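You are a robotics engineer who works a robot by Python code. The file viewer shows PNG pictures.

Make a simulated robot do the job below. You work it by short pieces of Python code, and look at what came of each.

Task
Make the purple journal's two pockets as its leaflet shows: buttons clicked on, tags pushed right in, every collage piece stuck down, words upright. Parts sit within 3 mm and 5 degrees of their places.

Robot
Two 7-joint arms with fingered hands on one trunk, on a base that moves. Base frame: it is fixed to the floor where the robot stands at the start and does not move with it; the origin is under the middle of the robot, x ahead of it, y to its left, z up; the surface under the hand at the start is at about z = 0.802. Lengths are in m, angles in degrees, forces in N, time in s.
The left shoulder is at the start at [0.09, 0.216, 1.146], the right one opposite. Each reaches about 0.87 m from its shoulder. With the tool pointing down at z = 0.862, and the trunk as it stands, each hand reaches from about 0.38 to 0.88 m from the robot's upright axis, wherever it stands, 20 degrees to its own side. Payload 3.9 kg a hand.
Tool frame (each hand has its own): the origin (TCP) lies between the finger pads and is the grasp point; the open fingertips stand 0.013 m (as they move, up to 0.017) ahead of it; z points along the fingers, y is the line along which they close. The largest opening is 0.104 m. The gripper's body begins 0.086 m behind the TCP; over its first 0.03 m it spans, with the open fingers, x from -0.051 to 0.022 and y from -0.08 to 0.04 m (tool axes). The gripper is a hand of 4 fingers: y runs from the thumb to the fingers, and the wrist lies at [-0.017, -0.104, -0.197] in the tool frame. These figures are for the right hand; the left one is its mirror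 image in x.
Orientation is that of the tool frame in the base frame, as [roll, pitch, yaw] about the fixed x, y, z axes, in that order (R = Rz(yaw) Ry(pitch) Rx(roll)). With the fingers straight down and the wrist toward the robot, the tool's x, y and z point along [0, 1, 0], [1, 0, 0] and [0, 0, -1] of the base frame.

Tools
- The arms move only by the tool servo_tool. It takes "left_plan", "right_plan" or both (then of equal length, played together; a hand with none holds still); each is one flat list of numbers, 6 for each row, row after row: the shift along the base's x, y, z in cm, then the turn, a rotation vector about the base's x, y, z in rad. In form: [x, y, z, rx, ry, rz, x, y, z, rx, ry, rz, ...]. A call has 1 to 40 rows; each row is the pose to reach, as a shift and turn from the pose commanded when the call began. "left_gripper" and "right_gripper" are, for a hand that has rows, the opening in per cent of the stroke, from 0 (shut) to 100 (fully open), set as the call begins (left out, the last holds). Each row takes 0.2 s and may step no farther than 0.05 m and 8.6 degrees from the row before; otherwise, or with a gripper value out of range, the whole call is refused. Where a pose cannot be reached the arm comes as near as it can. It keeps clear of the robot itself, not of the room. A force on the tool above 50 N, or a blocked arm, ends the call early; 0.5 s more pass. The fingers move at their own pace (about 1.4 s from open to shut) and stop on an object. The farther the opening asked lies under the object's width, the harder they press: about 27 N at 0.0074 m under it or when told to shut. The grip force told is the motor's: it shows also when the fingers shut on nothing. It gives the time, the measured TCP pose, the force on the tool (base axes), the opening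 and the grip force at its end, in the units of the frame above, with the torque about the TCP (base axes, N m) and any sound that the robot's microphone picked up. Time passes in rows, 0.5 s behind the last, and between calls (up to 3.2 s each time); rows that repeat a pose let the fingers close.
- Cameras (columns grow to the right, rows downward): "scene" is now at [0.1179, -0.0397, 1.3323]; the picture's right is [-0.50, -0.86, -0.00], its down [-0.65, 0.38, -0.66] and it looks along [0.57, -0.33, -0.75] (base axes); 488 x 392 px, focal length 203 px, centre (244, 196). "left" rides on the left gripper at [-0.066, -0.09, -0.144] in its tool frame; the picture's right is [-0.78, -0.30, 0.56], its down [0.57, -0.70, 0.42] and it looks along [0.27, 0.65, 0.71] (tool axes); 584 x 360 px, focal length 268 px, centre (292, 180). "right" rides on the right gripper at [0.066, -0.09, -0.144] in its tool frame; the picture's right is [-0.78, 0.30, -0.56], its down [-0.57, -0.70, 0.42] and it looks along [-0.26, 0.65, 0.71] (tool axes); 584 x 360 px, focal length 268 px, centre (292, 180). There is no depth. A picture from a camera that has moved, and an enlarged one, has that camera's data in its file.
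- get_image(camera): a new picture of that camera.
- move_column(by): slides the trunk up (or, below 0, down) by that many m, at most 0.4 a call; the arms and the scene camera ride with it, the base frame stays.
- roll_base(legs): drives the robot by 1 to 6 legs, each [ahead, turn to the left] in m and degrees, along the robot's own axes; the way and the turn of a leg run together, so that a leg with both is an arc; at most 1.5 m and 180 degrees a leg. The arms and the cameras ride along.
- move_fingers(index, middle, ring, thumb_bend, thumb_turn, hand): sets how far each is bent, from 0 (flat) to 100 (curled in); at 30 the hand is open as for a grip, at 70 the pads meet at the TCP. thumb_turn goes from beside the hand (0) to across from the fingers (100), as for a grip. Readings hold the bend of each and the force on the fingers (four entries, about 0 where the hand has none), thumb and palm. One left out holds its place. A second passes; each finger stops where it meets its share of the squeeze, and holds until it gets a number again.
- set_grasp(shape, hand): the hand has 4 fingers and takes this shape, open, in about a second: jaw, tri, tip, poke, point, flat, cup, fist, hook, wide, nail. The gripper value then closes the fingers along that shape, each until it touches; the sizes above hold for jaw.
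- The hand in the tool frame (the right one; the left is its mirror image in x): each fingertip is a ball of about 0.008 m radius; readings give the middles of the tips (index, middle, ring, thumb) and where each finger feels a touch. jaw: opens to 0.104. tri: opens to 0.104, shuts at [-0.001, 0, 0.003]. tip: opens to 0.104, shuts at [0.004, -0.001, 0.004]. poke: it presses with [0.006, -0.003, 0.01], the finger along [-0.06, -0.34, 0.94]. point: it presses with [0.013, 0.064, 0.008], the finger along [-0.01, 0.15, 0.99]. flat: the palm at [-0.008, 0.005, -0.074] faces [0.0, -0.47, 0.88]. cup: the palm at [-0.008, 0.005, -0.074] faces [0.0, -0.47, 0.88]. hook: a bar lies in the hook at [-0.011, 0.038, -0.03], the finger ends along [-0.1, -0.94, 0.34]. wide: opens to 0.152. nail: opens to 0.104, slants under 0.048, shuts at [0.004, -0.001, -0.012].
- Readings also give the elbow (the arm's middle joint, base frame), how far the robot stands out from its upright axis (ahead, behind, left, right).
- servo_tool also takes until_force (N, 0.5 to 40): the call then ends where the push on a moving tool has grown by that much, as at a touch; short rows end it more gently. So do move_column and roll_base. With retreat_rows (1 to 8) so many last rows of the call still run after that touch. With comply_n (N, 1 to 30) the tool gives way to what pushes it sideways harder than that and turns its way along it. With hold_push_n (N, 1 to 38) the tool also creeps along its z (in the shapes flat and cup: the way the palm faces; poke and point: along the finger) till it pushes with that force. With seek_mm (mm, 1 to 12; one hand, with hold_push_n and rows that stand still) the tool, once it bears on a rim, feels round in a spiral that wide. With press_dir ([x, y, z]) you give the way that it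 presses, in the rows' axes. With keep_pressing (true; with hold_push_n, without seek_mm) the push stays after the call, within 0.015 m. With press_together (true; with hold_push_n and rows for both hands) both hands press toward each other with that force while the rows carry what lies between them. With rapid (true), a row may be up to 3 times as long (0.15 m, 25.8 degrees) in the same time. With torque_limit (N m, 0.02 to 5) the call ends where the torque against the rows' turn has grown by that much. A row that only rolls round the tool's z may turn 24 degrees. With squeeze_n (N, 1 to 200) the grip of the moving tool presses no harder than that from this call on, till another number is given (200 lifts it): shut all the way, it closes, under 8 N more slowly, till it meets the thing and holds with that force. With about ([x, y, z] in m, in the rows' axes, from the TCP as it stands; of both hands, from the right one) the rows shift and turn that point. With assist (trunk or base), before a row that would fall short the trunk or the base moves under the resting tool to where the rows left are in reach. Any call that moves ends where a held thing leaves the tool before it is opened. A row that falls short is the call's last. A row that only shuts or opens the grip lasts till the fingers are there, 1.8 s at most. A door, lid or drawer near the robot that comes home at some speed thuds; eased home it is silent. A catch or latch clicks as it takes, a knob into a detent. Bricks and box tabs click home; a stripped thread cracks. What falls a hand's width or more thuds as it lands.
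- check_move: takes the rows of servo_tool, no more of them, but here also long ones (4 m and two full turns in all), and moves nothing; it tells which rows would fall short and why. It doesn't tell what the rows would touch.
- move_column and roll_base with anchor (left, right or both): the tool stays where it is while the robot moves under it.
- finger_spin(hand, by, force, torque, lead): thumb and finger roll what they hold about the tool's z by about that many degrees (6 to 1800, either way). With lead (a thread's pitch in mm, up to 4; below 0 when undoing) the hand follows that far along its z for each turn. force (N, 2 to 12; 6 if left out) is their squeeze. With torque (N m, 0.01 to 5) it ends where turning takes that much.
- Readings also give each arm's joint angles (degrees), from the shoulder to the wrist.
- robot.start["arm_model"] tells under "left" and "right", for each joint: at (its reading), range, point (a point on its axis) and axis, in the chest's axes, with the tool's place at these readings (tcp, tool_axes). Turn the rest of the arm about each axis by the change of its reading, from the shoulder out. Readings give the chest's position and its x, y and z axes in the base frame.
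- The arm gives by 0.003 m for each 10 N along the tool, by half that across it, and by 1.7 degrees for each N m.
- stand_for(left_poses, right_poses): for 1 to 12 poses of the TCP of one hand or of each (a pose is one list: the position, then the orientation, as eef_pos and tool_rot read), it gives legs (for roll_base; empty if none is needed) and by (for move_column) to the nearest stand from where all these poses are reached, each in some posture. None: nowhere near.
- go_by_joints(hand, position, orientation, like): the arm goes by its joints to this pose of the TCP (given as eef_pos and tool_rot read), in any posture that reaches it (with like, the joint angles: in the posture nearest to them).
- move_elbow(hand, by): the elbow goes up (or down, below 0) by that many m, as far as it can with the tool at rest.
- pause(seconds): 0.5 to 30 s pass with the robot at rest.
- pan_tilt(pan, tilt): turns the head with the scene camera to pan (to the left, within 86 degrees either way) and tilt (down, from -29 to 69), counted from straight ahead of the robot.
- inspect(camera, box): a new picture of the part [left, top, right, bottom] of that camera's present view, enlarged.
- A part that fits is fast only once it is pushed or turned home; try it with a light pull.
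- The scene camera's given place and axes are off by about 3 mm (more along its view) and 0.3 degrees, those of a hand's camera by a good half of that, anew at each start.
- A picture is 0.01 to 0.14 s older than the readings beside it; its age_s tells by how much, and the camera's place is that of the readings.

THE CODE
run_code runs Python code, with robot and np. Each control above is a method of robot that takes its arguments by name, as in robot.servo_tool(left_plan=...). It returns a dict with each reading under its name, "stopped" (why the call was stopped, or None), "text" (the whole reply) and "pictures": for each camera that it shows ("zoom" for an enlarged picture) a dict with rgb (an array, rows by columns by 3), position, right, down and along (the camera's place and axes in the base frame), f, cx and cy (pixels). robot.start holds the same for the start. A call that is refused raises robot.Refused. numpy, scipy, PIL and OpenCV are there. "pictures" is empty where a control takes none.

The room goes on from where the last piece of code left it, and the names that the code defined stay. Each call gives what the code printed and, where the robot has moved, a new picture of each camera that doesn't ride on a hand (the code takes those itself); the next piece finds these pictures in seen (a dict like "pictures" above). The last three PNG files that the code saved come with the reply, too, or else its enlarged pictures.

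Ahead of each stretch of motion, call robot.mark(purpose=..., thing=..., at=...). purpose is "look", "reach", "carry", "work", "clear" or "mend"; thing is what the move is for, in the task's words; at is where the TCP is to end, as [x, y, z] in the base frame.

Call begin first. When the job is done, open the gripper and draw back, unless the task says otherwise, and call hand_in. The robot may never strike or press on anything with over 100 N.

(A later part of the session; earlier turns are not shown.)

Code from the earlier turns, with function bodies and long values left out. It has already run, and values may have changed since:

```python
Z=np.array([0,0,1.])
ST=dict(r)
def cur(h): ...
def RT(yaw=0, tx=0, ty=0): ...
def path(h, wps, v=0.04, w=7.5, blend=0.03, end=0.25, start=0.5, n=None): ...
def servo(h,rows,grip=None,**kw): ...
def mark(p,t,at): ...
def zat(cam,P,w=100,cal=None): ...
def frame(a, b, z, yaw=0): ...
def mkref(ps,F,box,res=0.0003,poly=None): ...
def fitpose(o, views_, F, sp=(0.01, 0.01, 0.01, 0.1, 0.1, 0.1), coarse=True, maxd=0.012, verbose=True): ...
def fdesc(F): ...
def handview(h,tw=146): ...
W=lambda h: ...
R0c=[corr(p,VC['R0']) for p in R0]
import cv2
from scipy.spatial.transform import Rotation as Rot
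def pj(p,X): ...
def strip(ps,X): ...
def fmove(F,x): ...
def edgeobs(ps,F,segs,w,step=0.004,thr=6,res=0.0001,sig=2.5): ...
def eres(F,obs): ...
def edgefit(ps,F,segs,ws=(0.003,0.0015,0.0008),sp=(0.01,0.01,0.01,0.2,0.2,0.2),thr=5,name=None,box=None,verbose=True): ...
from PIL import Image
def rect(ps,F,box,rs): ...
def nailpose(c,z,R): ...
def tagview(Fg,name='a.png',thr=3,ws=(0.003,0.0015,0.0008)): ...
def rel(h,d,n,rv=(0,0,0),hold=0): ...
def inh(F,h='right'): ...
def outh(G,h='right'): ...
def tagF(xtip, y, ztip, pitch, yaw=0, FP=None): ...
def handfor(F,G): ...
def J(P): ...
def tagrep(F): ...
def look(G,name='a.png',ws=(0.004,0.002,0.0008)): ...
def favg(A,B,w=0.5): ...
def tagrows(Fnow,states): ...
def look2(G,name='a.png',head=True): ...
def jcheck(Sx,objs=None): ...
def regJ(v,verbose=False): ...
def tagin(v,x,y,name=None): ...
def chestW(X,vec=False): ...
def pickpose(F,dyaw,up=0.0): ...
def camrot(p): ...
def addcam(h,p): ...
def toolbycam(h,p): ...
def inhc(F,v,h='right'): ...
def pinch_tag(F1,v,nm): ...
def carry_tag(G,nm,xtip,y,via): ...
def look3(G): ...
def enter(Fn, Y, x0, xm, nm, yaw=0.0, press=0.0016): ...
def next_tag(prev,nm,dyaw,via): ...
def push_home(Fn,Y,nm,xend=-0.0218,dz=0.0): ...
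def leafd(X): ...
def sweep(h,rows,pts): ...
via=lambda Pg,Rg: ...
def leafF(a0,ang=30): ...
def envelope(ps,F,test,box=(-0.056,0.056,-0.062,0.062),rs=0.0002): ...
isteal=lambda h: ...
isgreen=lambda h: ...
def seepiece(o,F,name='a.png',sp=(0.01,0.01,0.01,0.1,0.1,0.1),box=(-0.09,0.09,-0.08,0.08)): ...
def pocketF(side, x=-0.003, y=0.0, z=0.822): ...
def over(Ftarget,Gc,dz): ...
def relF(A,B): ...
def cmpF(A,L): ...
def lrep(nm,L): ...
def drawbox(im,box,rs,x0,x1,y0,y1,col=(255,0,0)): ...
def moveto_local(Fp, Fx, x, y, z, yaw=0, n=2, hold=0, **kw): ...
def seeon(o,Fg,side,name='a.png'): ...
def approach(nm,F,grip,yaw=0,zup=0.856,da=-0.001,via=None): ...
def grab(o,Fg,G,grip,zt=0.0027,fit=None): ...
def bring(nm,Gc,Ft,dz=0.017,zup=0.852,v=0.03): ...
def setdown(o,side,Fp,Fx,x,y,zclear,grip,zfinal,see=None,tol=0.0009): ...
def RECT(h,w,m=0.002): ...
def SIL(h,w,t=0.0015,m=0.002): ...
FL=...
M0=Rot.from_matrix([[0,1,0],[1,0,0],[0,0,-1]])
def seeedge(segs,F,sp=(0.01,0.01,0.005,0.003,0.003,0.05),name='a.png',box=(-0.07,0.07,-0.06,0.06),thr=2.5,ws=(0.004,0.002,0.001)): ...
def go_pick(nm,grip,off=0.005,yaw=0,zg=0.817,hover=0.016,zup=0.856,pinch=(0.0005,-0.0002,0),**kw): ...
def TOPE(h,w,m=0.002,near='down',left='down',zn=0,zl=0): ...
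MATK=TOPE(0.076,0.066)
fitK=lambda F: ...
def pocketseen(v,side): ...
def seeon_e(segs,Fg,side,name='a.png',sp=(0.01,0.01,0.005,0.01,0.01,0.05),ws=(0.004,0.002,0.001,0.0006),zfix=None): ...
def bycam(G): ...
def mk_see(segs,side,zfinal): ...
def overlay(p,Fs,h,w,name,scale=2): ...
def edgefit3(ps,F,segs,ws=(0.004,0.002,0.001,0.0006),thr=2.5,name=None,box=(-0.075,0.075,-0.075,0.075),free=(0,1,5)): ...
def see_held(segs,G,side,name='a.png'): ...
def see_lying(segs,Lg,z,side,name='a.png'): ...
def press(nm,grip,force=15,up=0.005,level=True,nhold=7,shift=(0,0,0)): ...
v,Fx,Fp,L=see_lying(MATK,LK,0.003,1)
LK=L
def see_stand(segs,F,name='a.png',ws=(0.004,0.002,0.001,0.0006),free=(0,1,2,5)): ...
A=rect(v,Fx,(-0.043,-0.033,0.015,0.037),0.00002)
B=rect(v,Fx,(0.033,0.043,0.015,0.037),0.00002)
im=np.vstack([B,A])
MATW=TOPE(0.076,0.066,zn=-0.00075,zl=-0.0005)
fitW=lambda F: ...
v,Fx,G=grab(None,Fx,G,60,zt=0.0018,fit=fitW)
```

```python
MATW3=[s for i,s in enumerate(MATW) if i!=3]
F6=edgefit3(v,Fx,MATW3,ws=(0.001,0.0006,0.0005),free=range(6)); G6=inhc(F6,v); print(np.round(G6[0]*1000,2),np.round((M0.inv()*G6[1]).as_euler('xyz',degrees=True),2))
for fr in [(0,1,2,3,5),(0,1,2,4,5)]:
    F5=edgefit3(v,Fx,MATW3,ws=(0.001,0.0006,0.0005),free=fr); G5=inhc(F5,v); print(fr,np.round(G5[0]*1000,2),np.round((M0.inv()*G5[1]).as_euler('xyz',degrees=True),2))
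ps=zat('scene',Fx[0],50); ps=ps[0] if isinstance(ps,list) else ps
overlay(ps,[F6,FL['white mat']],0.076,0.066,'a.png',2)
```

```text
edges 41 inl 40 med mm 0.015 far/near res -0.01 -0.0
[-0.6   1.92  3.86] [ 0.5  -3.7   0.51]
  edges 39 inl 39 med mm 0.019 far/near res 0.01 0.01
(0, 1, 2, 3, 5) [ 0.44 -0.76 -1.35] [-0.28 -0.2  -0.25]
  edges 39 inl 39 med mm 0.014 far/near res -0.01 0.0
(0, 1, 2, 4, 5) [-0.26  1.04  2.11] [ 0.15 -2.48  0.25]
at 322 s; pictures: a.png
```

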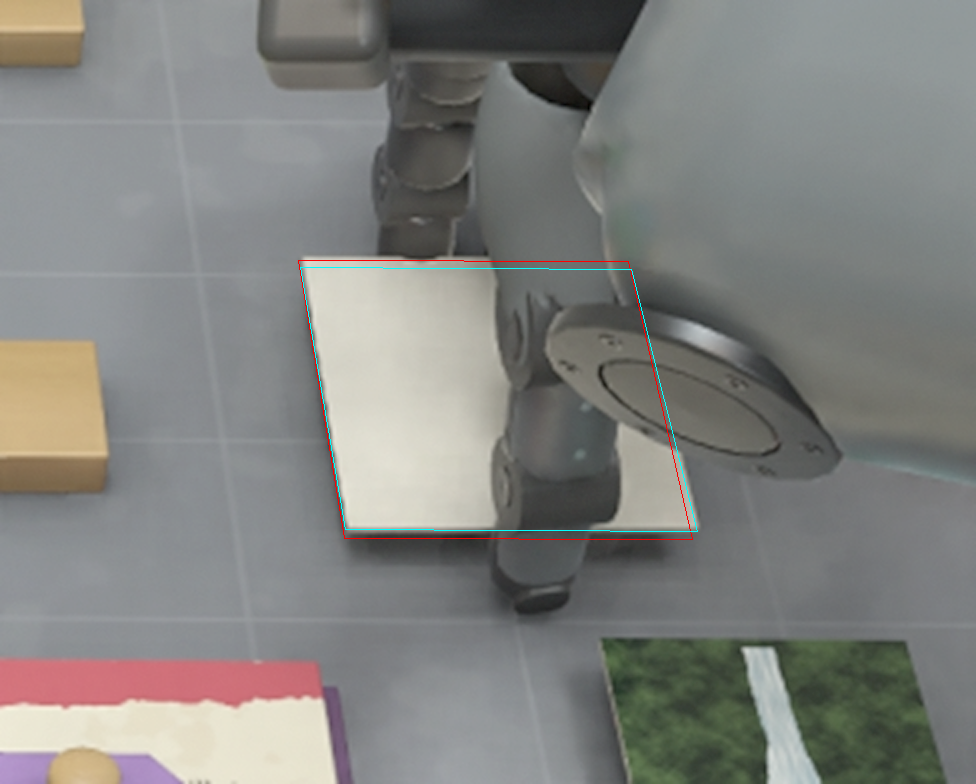

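```python
def shiftsegs(segs,dx):
    return [((s[0][0]+dx,s[0][1]),(s[1][0]+dx,s[1][1]))+tuple(s[2:]) for s in segs]
def see_held2(segs,G,h,side,name='a.png'):
    v=handview('right'); addcam('right',v[0]); Fp=pocketseen(v,side); T=toolbycam('right',v[0])
    Fn=cmpF(cmpF(T,G),(np.array([-h/2,0,0]),Rot.identity()))
    Fn=edgefit3(v,Fn,shiftsegs(segs,h/2),ws=(0.003,0.0015,0.0007),name=name,free=(0,1,4,5),box=(-0.04,0.11,-0.075,0.075))
    Fx=cmpF(Fn,(np.array([h/2,0,0]),Rot.identity()))
    Gn=inhc(Fx,v); print('in tool',np.round(Gn[0]*1000,2),np.round((M0.inv()*Gn[1]).as_euler('xyz',degrees=True),2)); L=relF(Fp,Fx); lrep('on pocket',L)
    print('  TCP over pocket',round(relF(Fp,T)[0][2]*1000,1),[l for l in ST['text'].split('\n') if 'right_touch' in l])
    return v,Fx,Fp,L,Gn
def moveto2(v,Fp,L,x,y,ztcp,n=2,gain=1.0,**kw):
    T=toolbycam('right',v[0]); zt=relF(Fp,T)[0][2]
    d=Fp[1].apply([gain*(x-L[0][0]),gain*(y-L[0][1]),0])+(ztcp-zt)*Z; yaw=L[1].as_euler('xyz')[2]
    return servo('right',rel('right',d,n,[0,0,-yaw*gain]),**kw)
def bring2(nm,Gc,Ft,ztcp,zup=0.854,v=0.032):
    P,R=cur('right'); Rg=RT(0); yaw=(Ft[1].inv()*Rg*Gc[1]).as_euler('xyz',degrees=True)[2]; Rg=RT(-yaw)
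    Pg=Ft[0]-Rg.apply(Gc[0]); Pg[2]=ztcp; mark('carry',nm,Pg-0.006*Z)
    P1=P.copy(); P1[2]=zup; u=(Pg-P)*[1,1,0]; u/=np.linalg.norm(u); P2=Pg-0.02*u; P2[2]=max(zup,ztcp+0.005)
    return servo('right',path('right',[(P1,None),(P2,Rg),(Pg,Rg)],v=v,start=0.25,blend=0.02))
Gw=(np.array([-0.0002,0.0008,0.0016]),M0*Rot.from_euler('xyz',[0.15,-2.1,0.2],degrees=True))
r=bring2('white mat',Gw,pocketF(-1),0.841)
v,Fx,Fp,L,G=see_held2(MATW3,Gw,0.076,-1)
```

```text
right t 325.1 abz [ 456.2 -290.3  841.7] tilt [0.1 0. ] yaw -0.6 F [ 0.2  1.  -0.7] gap 0.0734 grip 5.5 ff [2.2, 1.5, 0.1, 0.0, 3.9, 0.0] stopped None
   tips [[10.8, 43.9, 4.5], [-10.5, 45.3, 3.9], [-29.9, -5.4, -62.4], [0.0, -44.1, 3.0]] bend [42.0, 42.0, 100.0, 42.0, 99.0] q [64, 59, -82, 130, 32, -79, 96] elbow [ 0.26 -0.64  1.09]
   | right joints allow a turn about the tool's z of: [80.0, -250.0]
  n [158] rms 0.101 x [-0.78  0.87  1.38] [0.11 0.07 0.03]
  edges 41 inl 38 med mm 0.054 far/near res 0.0 None
in tool [0.04 1.1  1.62] [ 0.17 -2.04 -0.25]
on pocket [-2.35  0.44 19.58] [-0.07 -2.   -0.62]
  TCP over pocket 21.2 ['right_touch: [[0.0118, 0.0391, 0.0011], [-0.0102, 0.0388, 0.0019], -, [-0.0002, -0.0382, 0.0028]]']
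at 325 s; pictures: scene, a.png
```

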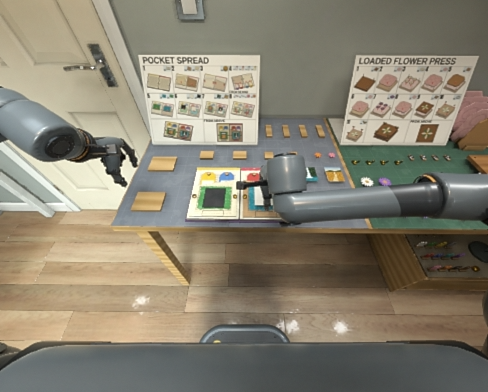

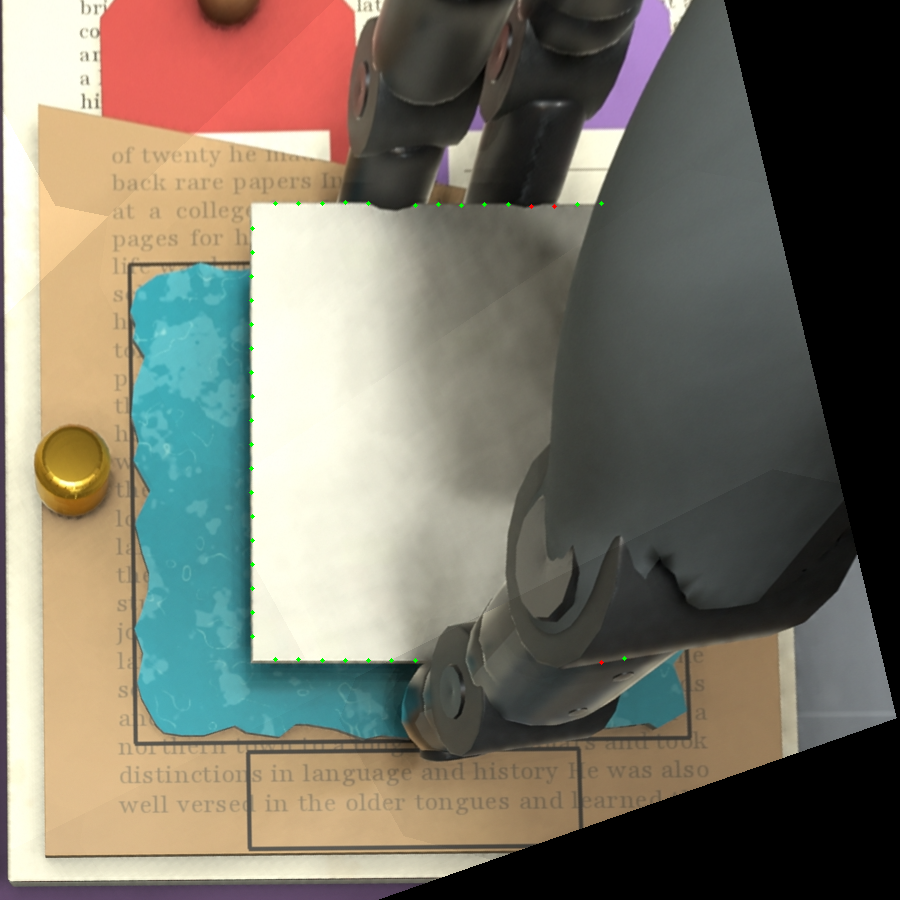

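```python
def setdown2(segs,segs_l,h,side,v,Fp,L,G,x,y,ztcp,grip,zfinal):
    moveto2(v,Fp,L,x,y,ztcp)
    v,Fx,Fp,L,G=see_held2(segs,G,h,side)
    if np.hypot(L[0][0]-x,L[0][1]-y)>0.001:
        moveto2(v,Fp,L,x,y,ztcp,n=1,gain=0.8); v,Fx,Fp,L,G=see_held2(segs,G,h,side)
    if np.hypot(L[0][0]-x,L[0][1]-y)>0.0015: print('NOT RELEASED'); return v,Fx,Fp,L
    servo('right',rel('right',[0,0,0],1,hold=1),grip=grip)
    return see_lying(segs_l,L,zfinal,side)
v,Fx,Fp,L=setdown2(MATW3,MATW,0.076,-1,v,Fp,L,G,-0.0029,0.00025,0.0152,82,0.0028)
```

```text
right t 325.7 abz [ 457.2 -291.5  834.9] tilt [ 0.1 -0.1] yaw -0.1 F [ 0.2  0.5 -0.4] gap 0.0734 grip 5.1 ff [2.2, 1.6, 0.1, 0.1, 3.9, 0.0] stopped None
   tips [[10.8, 43.9, 4.5], [-10.5, 45.3, 3.9], [-29.9, -5.4, -62.4], [0.0, -44.1, 3.0]] bend [42.0, 42.0, 100.0, 42.0, 99.0] q [63, 59, -83, 130, 31, -78, 95] elbow [ 0.26 -0.64  1.08]
   | right joints allow a turn about the tool's z of: [80.0, -250.0]
  n [151] rms 0.092 x [-0.22 -0.32  0.84] [0.05 0.07 0.04]
  edges 41 inl 39 med mm 0.043 far/near res 0.01 None
in tool [0.03 1.13 1.63] [ 0.16 -2.03 -0.19]
on pocket [-2.11 -0.36 13.79] [-0.09 -1.9  -0.05]
  TCP over pocket 15.4 ['right_touch: [[0.0109, 0.0387, 0.0012], [-0.0105, 0.0389, 0.002], -, [0.0002, -0.0372, 0.0025]]']
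right t 327.1 abz [ 457.  -291.3  835. ] tilt [0.1 0. ] yaw -0.1 F [ 0.2  0.3 -0.2] gap 0.0848 grip 0.1 ff [0.0, 0.0, 0.0, 0.0, 0.0, 0.0] stopped None
   tips [[10.8, 49.9, 4.6], [-10.8, 49.8, 4.3], [-29.6, -7.1, -55.2], [-0.1, -51.4, 3.1]] bend [37.0, 37.0, 96.0, 38.0, 99.0] q [63, 59, -83, 130, 31, -78, 95] elbow [ 0.26 -0.64  1.08]
   | right joints allow a turn about the tool's z of: [80.0, -250.0]
  n [135] rms 0.094 x [-0.22 -0.29  0.78] [0.06 0.08 0.04]
  edges 43 inl 43 med mm 0.033 far/near res 0.07 -0.16
lies at [-2.88  0.15  2.8 ] [0.  0.  0.3]
at 327 s; pictures: scene, a.png
```

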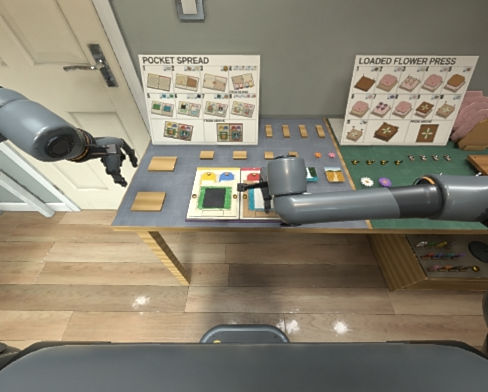

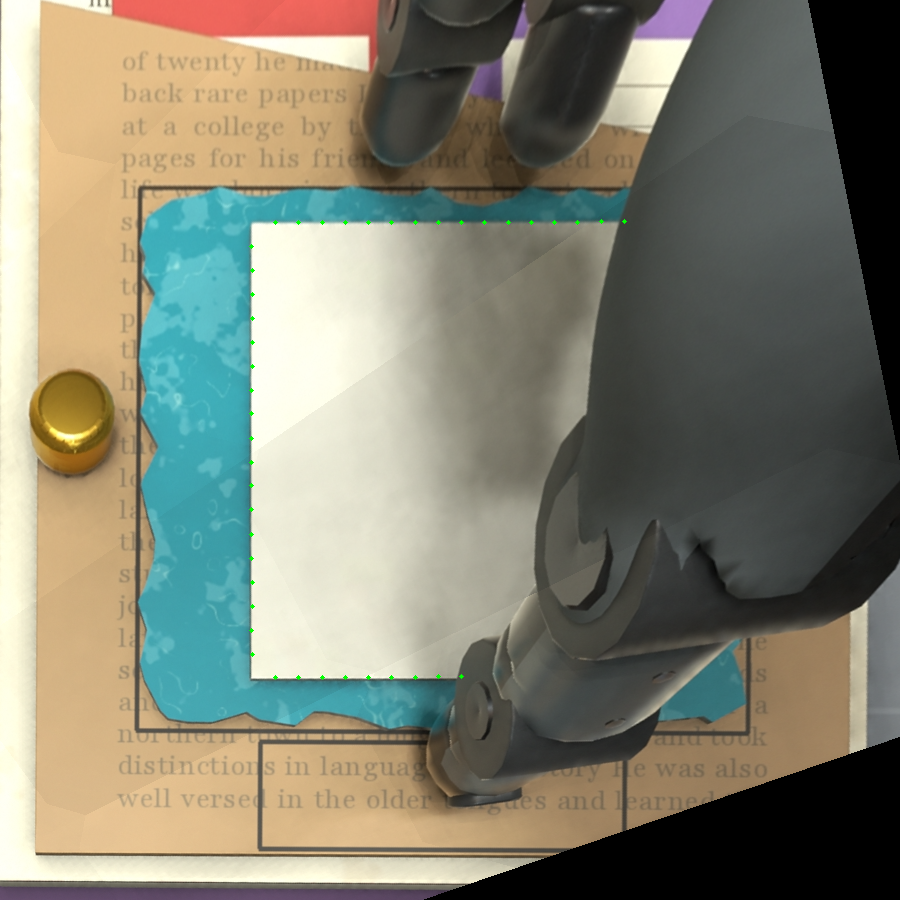

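```python
def press(nm,grip,force=15,up=0.005,nhold=7,shift=(0,0,0),nclose=3):
    P,R=cur('right'); mark('work',nm,P+np.array(shift))
    servo('right',rel('right',up*Z,1))
    servo('right',rel('right',np.array(shift,float),nclose),grip=grip,squeeze_n=200)
    r=servo('right',rel('right',[0,0,0],nhold),hold_push_n=force)
    print([l for l in r['text'].split('\n') if 'right_touch' in l or 'right_mean' in l or 'heard' in l])
    return r
LW=L
r=press('white mat',38)
v,Fx,Fp,L=see_lying(MATW,LW,0.0028,-1,name=None); LW=L
PH=[((0.033,0.026),(0.033,-0.026),'step'),((-0.033,0.026),(-0.033,-0.026),'step',-0.00075),((0.031,0.028),(-0.031,0.028),'step'),((0.031,-0.028),(-0.031,-0.028),'step')]
Fwf=edgefit3(R0c,FL['waterfall photo'],PH,ws=(0.002,0.001,0.0006),name='b.png',box=(-0.04,0.04,-0.04,0.04)); print(fdesc(Fwf))
Fwh=edgefit3(R0c,FL['wheat photo'],PH[:3],ws=(0.002,0.001,0.0006),name='c.png',box=(-0.04,0.04,-0.04,0.04)); print(fdesc(Fwh))
r=go_pick('wheat photo',72,off=0.009)
v=handview('right'); addcam('right',v[0])
Image.fromarray(rect(v,FL['wheat photo'],(-0.07,0.07,-0.06,0.06),0.00016)).save('a.png')
```

```text
right t 327.7 abz [ 456.1 -291.3  840.5] tilt [0.1 0. ] yaw -0.0 F [-0.3 -0.2 -0.1] gap 0.0848 grip 0.1 ff [0.1, 0.1, 0.0, 0.0, 0.0, 0.1] stopped None
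   tips [[10.8, 49.9, 4.6], [-10.8, 49.8, 4.3], [-30.0, -6.8, -54.0], [-0.1, -51.4, 3.1]] bend [37.0, 37.0, 95.0, 38.0, 99.0] q [64, 59, -82, 130, 32, -78, 95] elbow [ 0.25 -0.64  1.08]
   | right joints allow a turn about the tool's z of: [80.0, -250.0]
right t 329.5 abz [ 456.2 -291.3  840.4] tilt [0.1 0. ] yaw -0.1 F [-0.3 -0.7 -0.4] gap 0.039 grip 0.0 ff [0.0, 0.0, 0.1, 0.0, 0.0, 0.0] stopped None
   tips [[8.7, 27.4, 4.2], [-10.6, 27.3, 4.1], [-30.0, -6.8, -54.0], [0.2, -28.3, 3.5]] bend [55.0, 55.0, 95.0, 55.0, 100.0] q [64, 59, -82, 130, 32, -78, 95] elbow [ 0.25 -0.64  1.08]
   | right joints allow a turn about the tool's z of: [80.0, -250.0]
right t 331.3 abz [ 456.1 -290.7  836.1] tilt [-0.3  0.2] yaw -0.1 F [-0.7 -1.6 15.2] gap 0.0398 grip 0.0 ff [3.8, 0.2, 0.0, 0.0, 11.8, 0.1] stopped None
   tips [[8.7, 27.4, 4.2], [-10.6, 27.3, 4.1], [-30.0, -6.8, -54.0], [0.2, -28.3, 3.5]] bend [55.0, 55.0, 95.0, 54.0, 100.0] q [63, 58, -82, 130, 31, -78, 95] elbow [ 0.26 -0.64  1.08]
   | right joints allow a turn about the tool's z of: [80.0, -250.0]
['right_mean force: [-0.32, -0.97, 12.19]', 'right_touch: [[0.0144, 0.0291, 0.0137], -, -, [0.0043, -0.0336, 0.0138]]']
  n [174] rms 0.082 x [-1.15 -0.15  0.82] [0.04 0.1  0.1 ]
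  edges 42 inl 42 med mm 0.024 far/near res 0.15 -0.02
lies at [-2.81  0.17  2.8 ] [0.   0.   0.31]
  edges 58 inl 58 med mm 0.109 far/near res -0.24 0.11
[ 571.03 -448.93  813.8     0.      0.     -0.22]
  edges 37 inl 33 med mm 0.055 far/near res -0.0 0.27
[ 571.08 -538.7   813.8     0.      0.     -0.2 ]
right t 333.8 abz [ 571.9 -540.9  833.2] tilt [ 0.5 -0.2] yaw 0.1 F [-1.   0.3 -0.9] gap 0.0748 grip 0.0 ff [0.0, 0.1, 0.0, 0.0, 0.0, 0.1] stopped None
   tips [[11.8, 45.1, 3.8], [-11.1, 45.4, 3.8], [-30.0, -6.8, -54.0], [0.3, -47.0, 3.0]] bend [41.0, 41.0, 95.0, 42.0, 99.0] q [58, 83, -78, 110, 50, -43, 62] elbow [ 0.17 -0.71  1.14]
   | right joints allow a turn about the tool's z of: [140.0, -130.0]
at 334 s; pictures: scene, b.png, c.png, a.png
```

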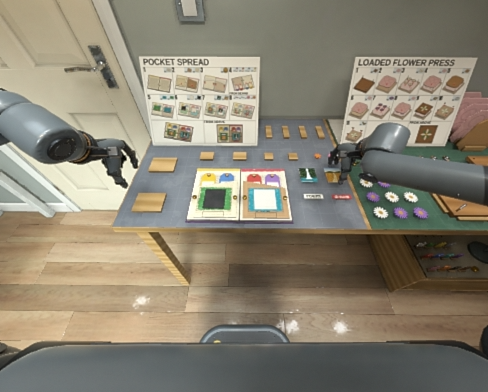

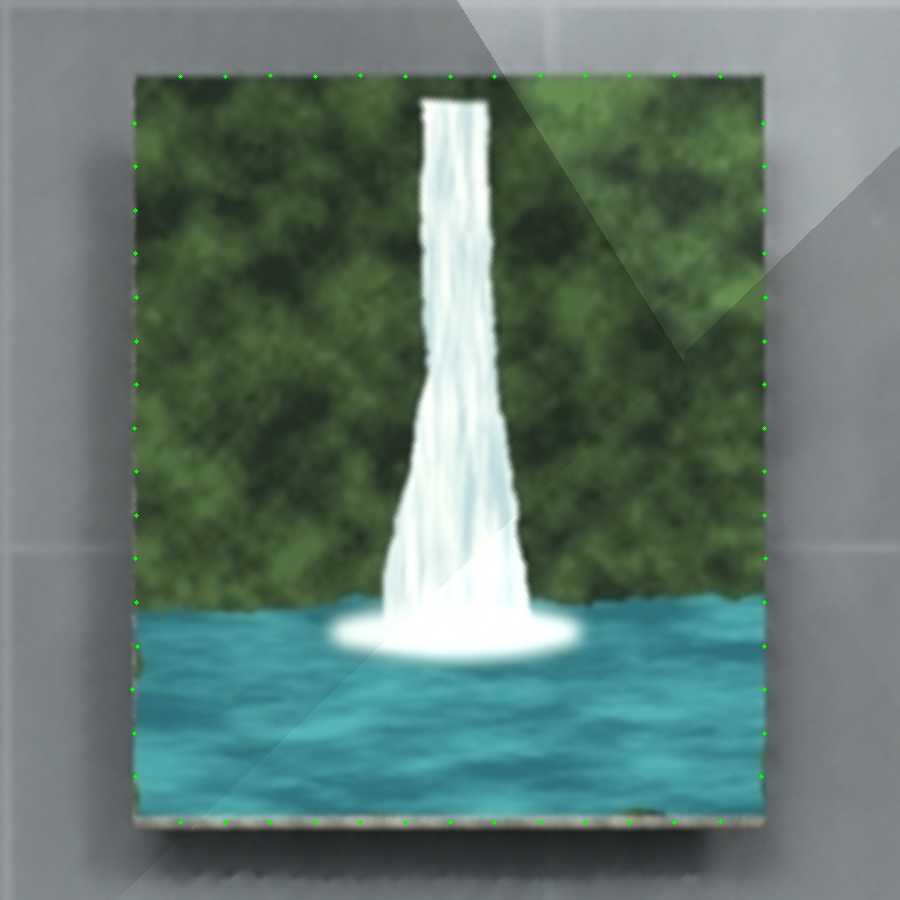

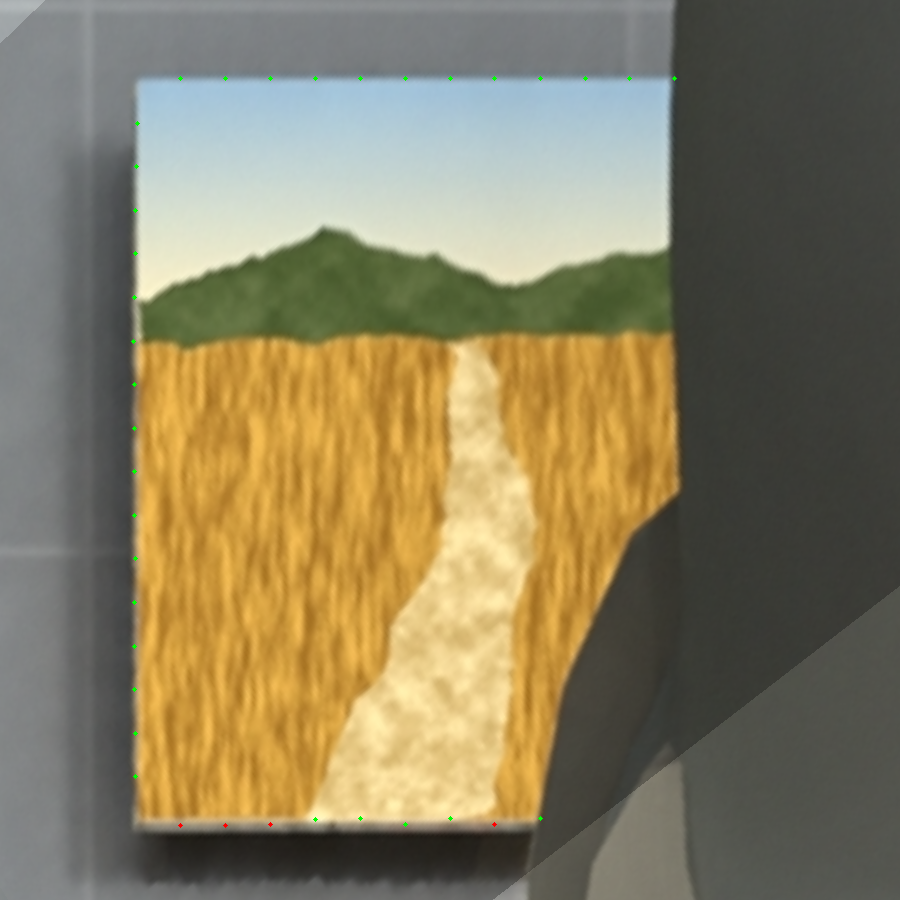

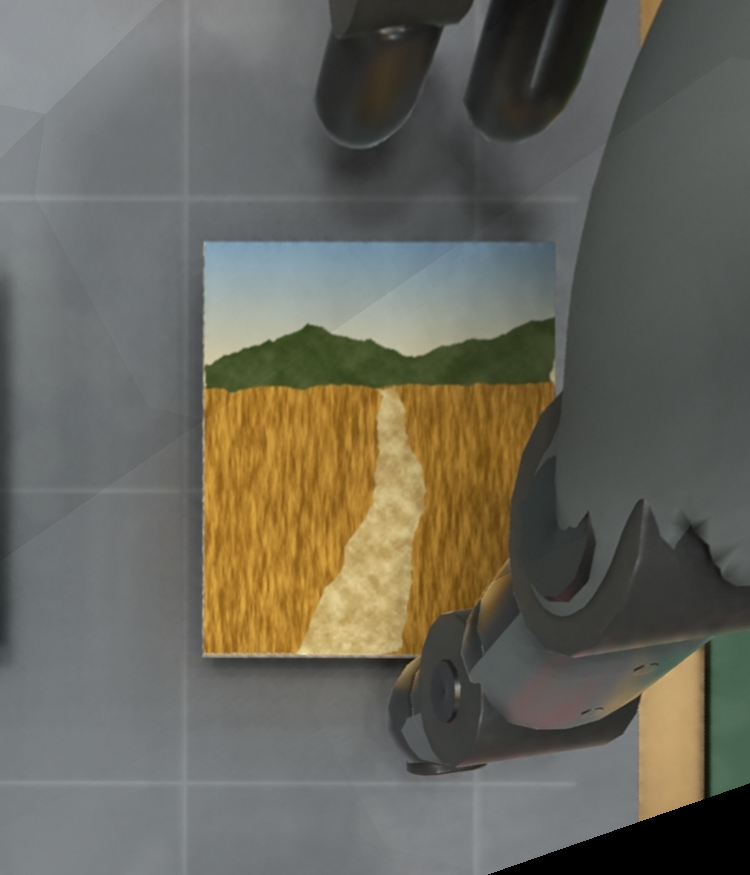

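```python
PH2=[((0.033,0.026),(0.033,-0.026),'step'),((-0.033,0.026),(-0.033,0.0),'down',-0.0015),((0.005,0.028),(-0.031,0.028),'down',-0.001),((0.031,-0.028),(0.012,-0.028),'step')]
Fx=edgefit3(v,frame(0.571,-0.5388,0.8138,-0.2),PH2,ws=(0.003,0.0015,0.0008),name='a.png',box=(-0.04,0.04,-0.04,0.04),free=(0,1,2,5)); G=inhc(Fx,v); print(fdesc(Fx),G[0]*1000)
oWH=mkref(v,Fx,(-0.036,0.036,-0.031,0.031),res=0.00015,poly=[[(-0.031,0.026),(0.024,0.026),(0.024,-0.026),(0.010,-0.026),(-0.005,-0.018),(-0.02,-0.016),(-0.031,-0.004)]]); print(len(oWH.pts))
```

```text
edges 32 inl 32 med mm 0.027 far/near res 0.02 -0.02
[ 569.22 -539.4   813.9     0.      0.     -0.17] [ 2.76339958 -0.0157226  19.56057206]
405
at 334 s; pictures: a.png
```

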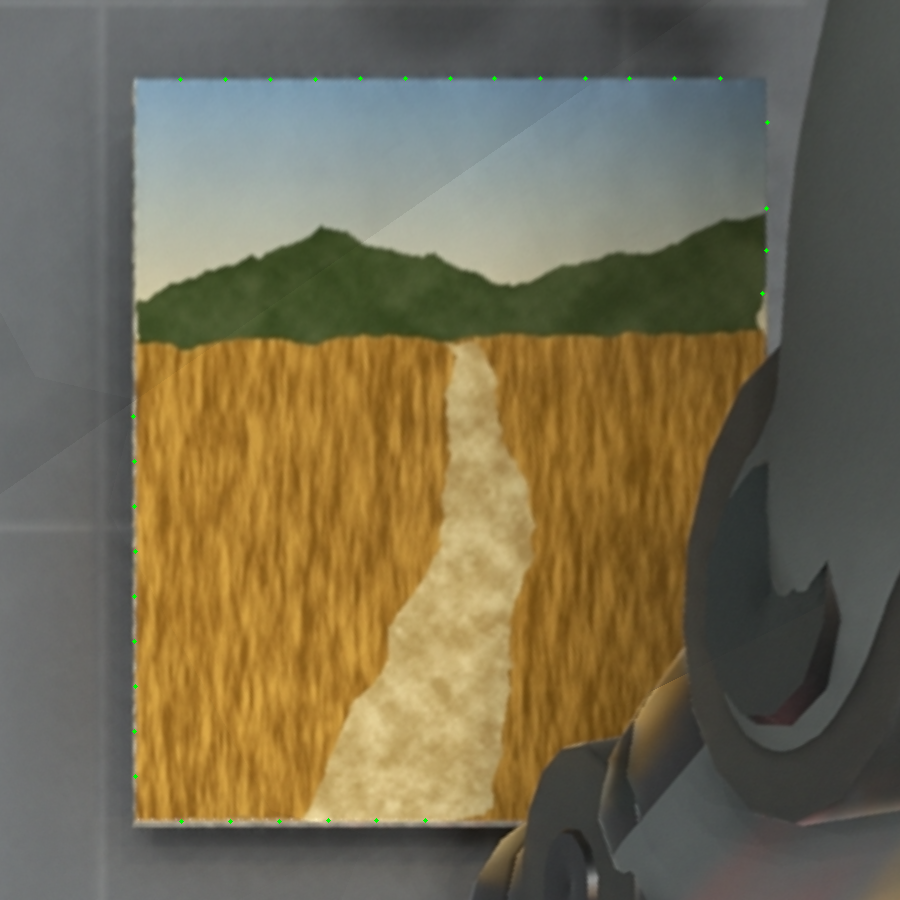

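```python
fitWH=lambda F:seepiece(oWH,F,box=(-0.07,0.07,-0.06,0.06))
v,Fx,G=grab(oWH,Fx,G,50,zt=0.002,fit=fitWH)
print([l for l in ST['text'].split('\n') if 'right_touch' in l])
```

```text
right t 334.8 abz [ 571.2 -536.8  814.7] tilt [ 0.5 -0.3] yaw 0.1 F [-0.1  0.7 -0.1] gap 0.0748 grip 0.0 ff [0.0, 0.2, 0.0, 0.1, 0.0, 0.1] stopped None
   tips [[11.8, 45.1, 3.8], [-11.1, 45.4, 3.8], [-30.0, -6.8, -54.0], [0.3, -47.0, 3.0]] bend [41.0, 41.0, 95.0, 42.0, 99.0] q [56, 81, -78, 108, 47, -42, 64] elbow [ 0.17 -0.71  1.13]
   | right joints allow a turn about the tool's z of: [140.0, -20.0]
  n [360] rms 0.021 x [ 1.02  0.02 -0.34] [ 0.03 -0.01 -0.07]
piece [ 570.24 -539.38  813.56    0.03   -0.01   -0.23] in tool [-0.77 -0.63  1.82] rot [ 0.31 -0.57 -0.33]
right t 336.8 abz [ 571.1 -536.6  814.7] tilt [ 0.5 -0.2] yaw 0.1 F [-0.5  0.3 -0.2] gap 0.0511 grip 0.0 ff [0.0, 0.0, 0.1, 0.0, 0.1, 0.0] stopped stopped in row 3 (right hand): the held thing left the tool; the commanded pose is now the measured one
   tips [[10.0, 33.3, 3.8], [-11.3, 34.0, 3.5], [-29.3, -8.4, -53.5], [-0.6, -34.1, 3.7]] bend [50.0, 50.0, 95.0, 51.0, 100.0] q [56, 81, -78, 108, 47, -42, 64] elbow [ 0.17 -0.71  1.13]
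   | right joints allow a turn about the tool's z of: [140.0, -30.0]
   | stopped in row 3 (right hand): the held thing left the tool; the commanded pose is now the measured one
  n [352] rms 0.023 x [2.83 3.91 8.99] [ -2.25 -26.27   9.53]
piece [ 573.09 -535.49  822.55   -2.27  -26.28    9.29] in tool [ 2.8   2.3  -7.28] rot [ -4.6  -26.56  10.38]
[]
at 337 s; pictures: scene, a.png
```

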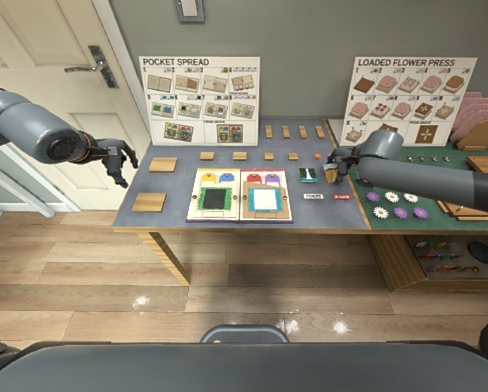

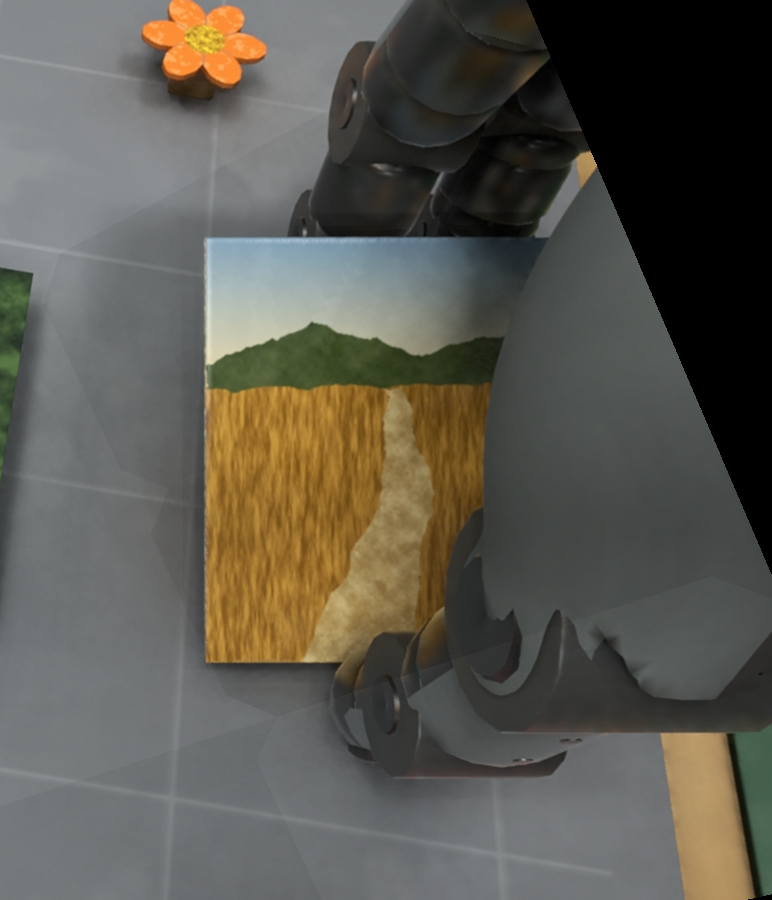

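```python
mark('mend','wheat photo',cur('right')[0])
r=servo('right',rel('right',[0,0,0],1,hold=1),grip=78)
v,Fx,G=seepiece(oWH,frame(0.573,-0.5355,0.8138,8),box=(-0.07,0.07,-0.06,0.06),sp=(0.02,0.02,0.02,0.3,0.3,0.3))
```

```text
right t 337.8 abz [ 571.1 -536.7  814.7] tilt [ 0.5 -0.2] yaw 0.1 F [ 0.7 -0.3  0.1] gap 0.08 grip 0.0 ff [0.0, 0.0, 0.1, 0.0, 0.0, 0.1] stopped None
   tips [[11.1, 47.3, 4.5], [-11.0, 47.9, 4.0], [-30.2, -6.9, -53.7], [-0.1, -48.9, 2.2]] bend [39.0, 39.0, 95.0, 39.0, 99.0] q [56, 81, -78, 108, 47, -42, 64] elbow [ 0.17 -0.71  1.13]
   | right joints allow a turn about the tool's z of: [140.0, -30.0]
  n [373] rms 0.016 x [-2.41 -1.59 -0.34] [ 0.05  0.02 -5.29]
piece [ 570.84 -537.41  813.46    0.05    0.03    2.71] in tool [1.03 0.12 1.74] rot [ 0.26 -0.56  2.6 ]
at 338 s; pictures: scene, a.png
```

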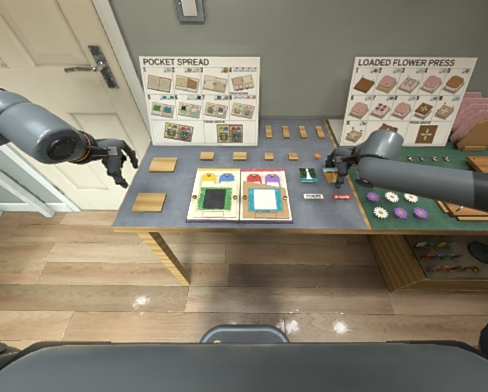

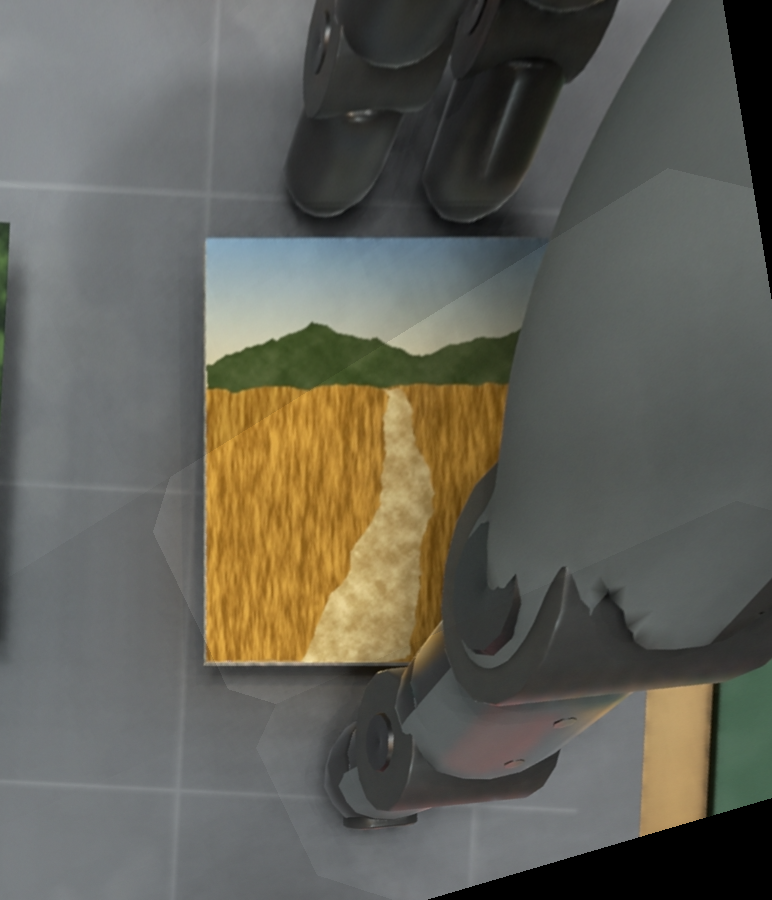

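```python
def Gdes(z=0.0027,pitch=1.8): return (np.array([0.0003,-0.0003,z]),M0*Rot.from_euler('xyz',[0,pitch,0],degrees=True))
def align(v,Fx,Gd,n=2):
    T=toolbycam('right',v[0]); H=handfor(Fx,Gd)
    return servo('right',rel('right',H[0]-T[0],n,(H[1]*T[1].inv()).as_rotvec()))
mark('reach','wheat photo',cur('right')[0])
align(v,Fx,Gdes())
v,Fx,G=fitWH(Fx)
```

```text
right t 338.6 abz [ 571.8 -537.7  816.2] tilt [-1.8  0.3] yaw 2.8 F [-0.3 -0.7 -0.2] gap 0.08 grip 0.1 ff [0.0, 0.0, 0.0, 0.1, 0.0, 0.0] stopped None
   tips [[11.1, 47.3, 4.5], [-11.0, 47.9, 4.0], [-30.2, -6.9, -53.7], [-0.1, -48.9, 2.2]] bend [39.0, 39.0, 95.0, 39.0, 99.0] q [54, 82, -78, 109, 44, -39, 64] elbow [ 0.17 -0.71  1.13]
   | right joints allow a turn about the tool's z of: [140.0, -20.0]
  n [369] rms 0.017 x [ 0.98 -0.34 -0.57] [-0.07 -0.08  0.06]
piece [ 571.83 -537.7   812.89   -0.02   -0.06    2.77] in tool [ 0.34 -0.01  2.9 ] rot [-0.18  1.74 -0.07]
at 339 s; pictures: scene, a.png
```

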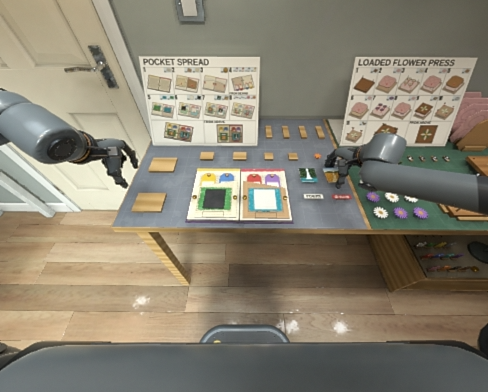

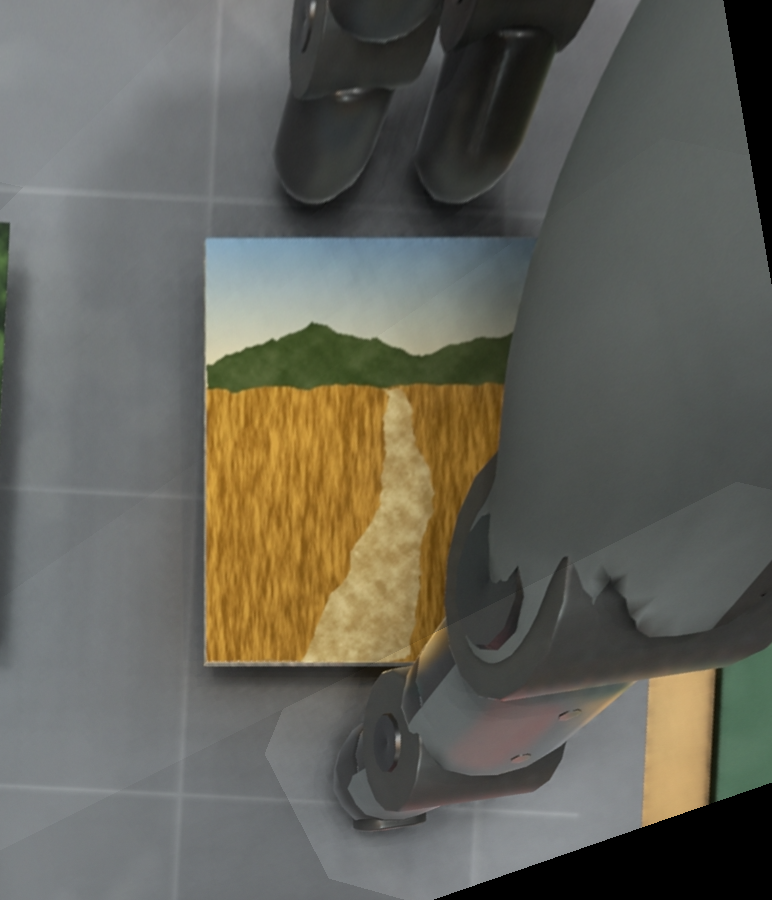

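```python
r=servo('right',rel('right',[0,0,0],1,hold=2),grip=55,squeeze_n=3)
v,Fx,G=fitWH(Fx)
print([l for l in ST['text'].split('\n') if 'right_touch' in l])
```

```text
right t 340.0 abz [ 571.6 -537.5  816. ] tilt [-1.8  0.3] yaw 2.8 F [-0.6  0.8  0.6] gap 0.0629 grip 3.1 ff [1.3, 1.6, 0.0, 0.0, 2.7, 0.0] stopped None
   tips [[9.7, 38.1, 3.2], [-11.5, 39.2, 3.4], [-30.3, -5.8, -58.9], [0.0, -41.6, 2.6]] bend [46.0, 46.0, 98.0, 45.0, 100.0] q [54, 82, -78, 109, 44, -39, 64] elbow [ 0.17 -0.71  1.13]
   | right joints allow a turn about the tool's z of: [140.0, -20.0]
  n [355] rms 0.013 x [-0.93 -0.26  0.41] [0.46 0.19 0.23]
piece [ 570.92 -538.    813.3     0.43    0.14    3.  ] in tool [-0.07 -0.81  2.22] rot [0.29 1.9  0.19]
['right_touch: [[0.0101, 0.0317, 0.0043], [-0.0113, 0.0322, 0.0045], -, [0.0002, -0.0337, 0.0034]]']
at 340 s; pictures: scene, a.png
```

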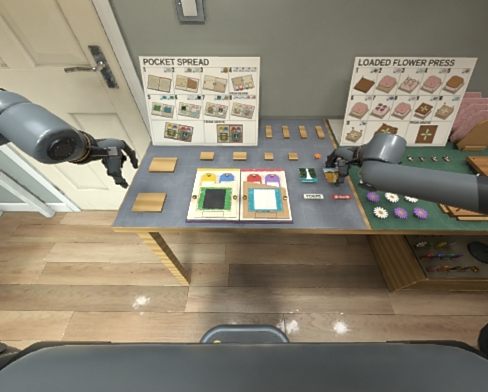

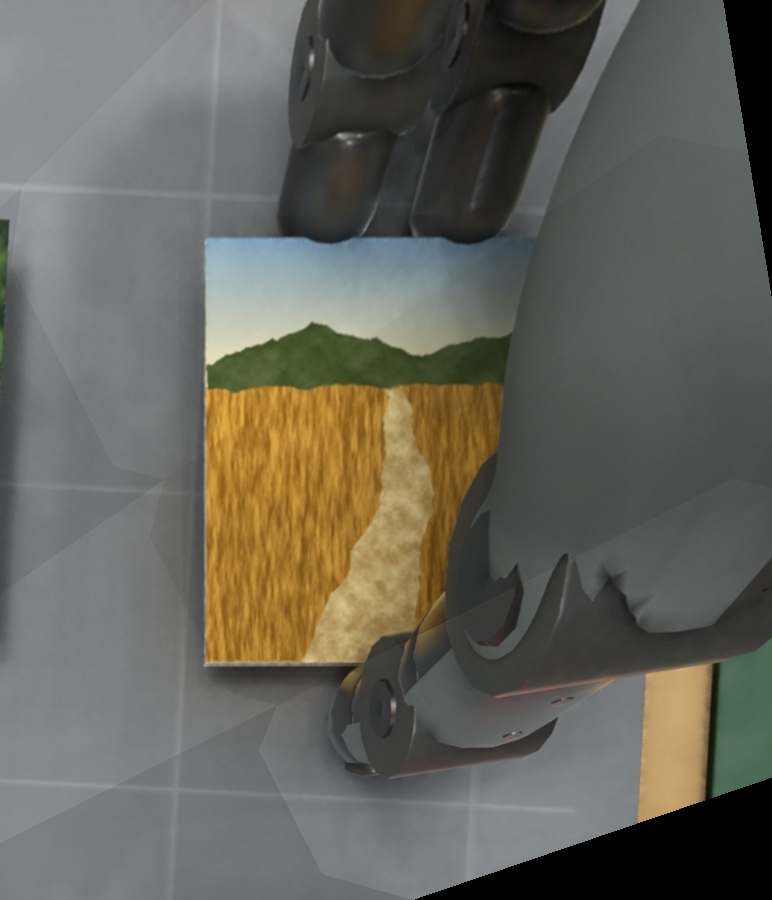

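```python
mark('carry','wheat photo',pocketF(1,z=0.837)[0])
r=servo('right',np.array([[0,0,0.6,0,0,0],[0,0,1.5,0,0,0]]))
v,Fx,G=fitWH(bycam(G))
```

```text
right t 340.9 abz [ 570.9 -538.   830.5] tilt [-1.8  0.3] yaw 2.8 F [0.4 0.1 0.2] gap 0.0628 grip 2.9 ff [1.4, 1.5, 0.1, 0.0, 2.9, 0.0] stopped None
   tips [[9.7, 38.1, 3.2], [-10.7, 38.3, 3.7], [-30.3, -5.8, -58.9], [0.0, -41.6, 2.6]] bend [46.0, 46.0, 98.0, 45.0, 100.0] q [56, 83, -77, 110, 46, -40, 62] elbow [ 0.17 -0.72  1.13]
   | right joints allow a turn about the tool's z of: [140.0, -20.0]
  n [355] rms 0.014 x [-0.2  -0.02  0.  ] [ 0.11 -0.    0.01]
piece [ 570.2  -538.45  829.45    0.51    0.19    2.91] in tool [-0.1  -1.01  2.21] rot [0.4  1.9  0.19]
at 341 s; pictures: scene, a.png
```

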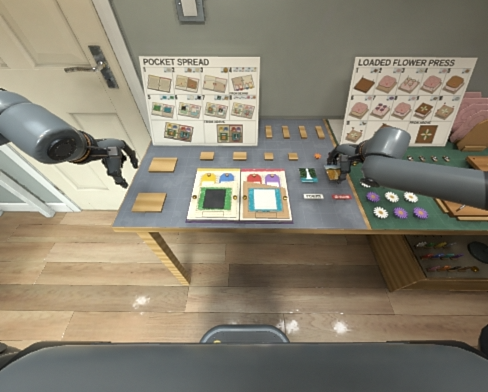

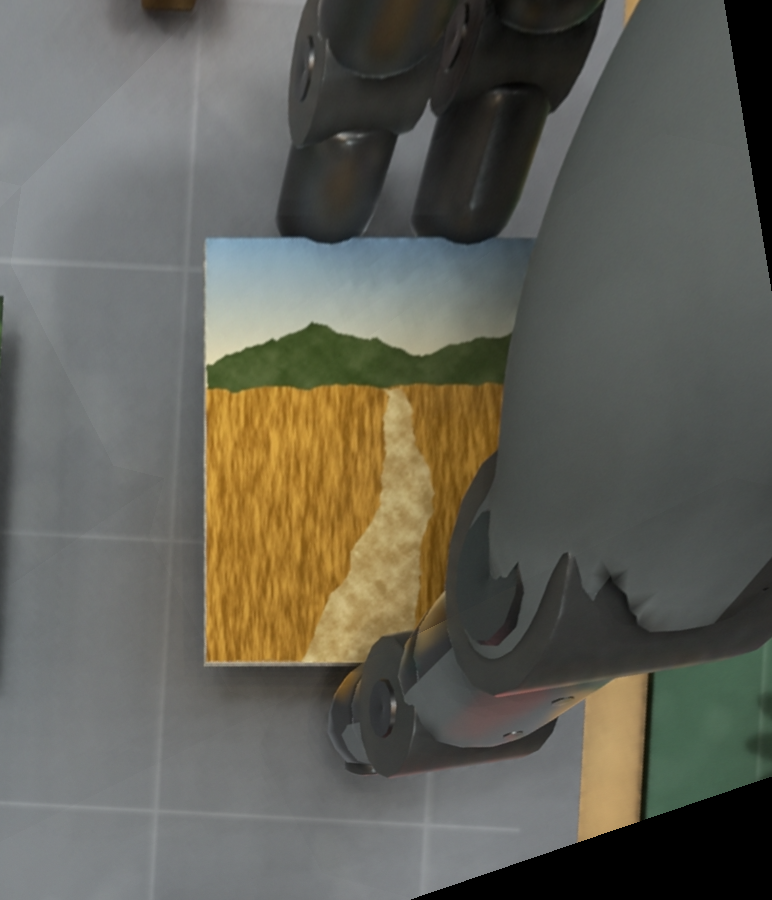

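```python
def see_held_t(o,G,side,name='a.png'):
    v=handview('right'); addcam('right',v[0]); Fp=pocketseen(v,side); T=toolbycam('right',v[0])
    Fx=fitpose(o,[v],cmpF(T,G)); Gn=inhc(Fx,v); L=relF(Fp,Fx)
    print('in tool',np.round(Gn[0]*1000,2),np.round((M0.inv()*Gn[1]).as_euler('xyz',degrees=True),2),'TCP over pocket',round(relF(Fp,T)[0][2]*1000,1)); lrep('on pocket',L)
    if name: Image.fromarray(rect(v,(Fp[0]+0.004*Z,Fp[1]),(-0.08,0.08,-0.08,0.08),0.00018)).save(name)
    return v,Fx,Fp,L,Gn
r=bring2('wheat photo',G,pocketF(1),0.843)
v,Fx,Fp,L,G=see_held_t(oWH,G,1)
```

```text
right t 344.6 abz [ 460.2 -134.9  843.9] tilt [ 0.  -0.3] yaw -0.3 F [-1.   0.9 -0.2] gap 0.0626 grip 3.0 ff [1.4, 1.6, 0.0, 0.1, 2.7, 0.1] stopped None
   tips [[9.7, 38.1, 3.2], [-10.7, 38.3, 3.7], [-30.3, -5.8, -58.9], [0.0, -41.6, 2.6]] bend [47.0, 47.0, 98.0, 45.0, 100.0] q [71, 28, -82, 110, 35, -89, 100] elbow [ 0.32 -0.5   1.06]
   | right joints allow a turn about the tool's z of: [80.0, -240.0]
  n [145] rms 0.054 x [ 0.21 -0.53 -0.34] [0.02 0.16 0.09]
  n [357] rms 0.02 x [ 0.02  0.05 -0.09] [ 0.05 -0.05 -0.01]
in tool [-0.05 -1.    2.3 ] [0.44 1.85 0.18] TCP over pocket 23.6
on pocket [-1.98  0.48 21.31] [0.14 1.73 0.08]
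at 345 s; pictures: scene, a.png
```

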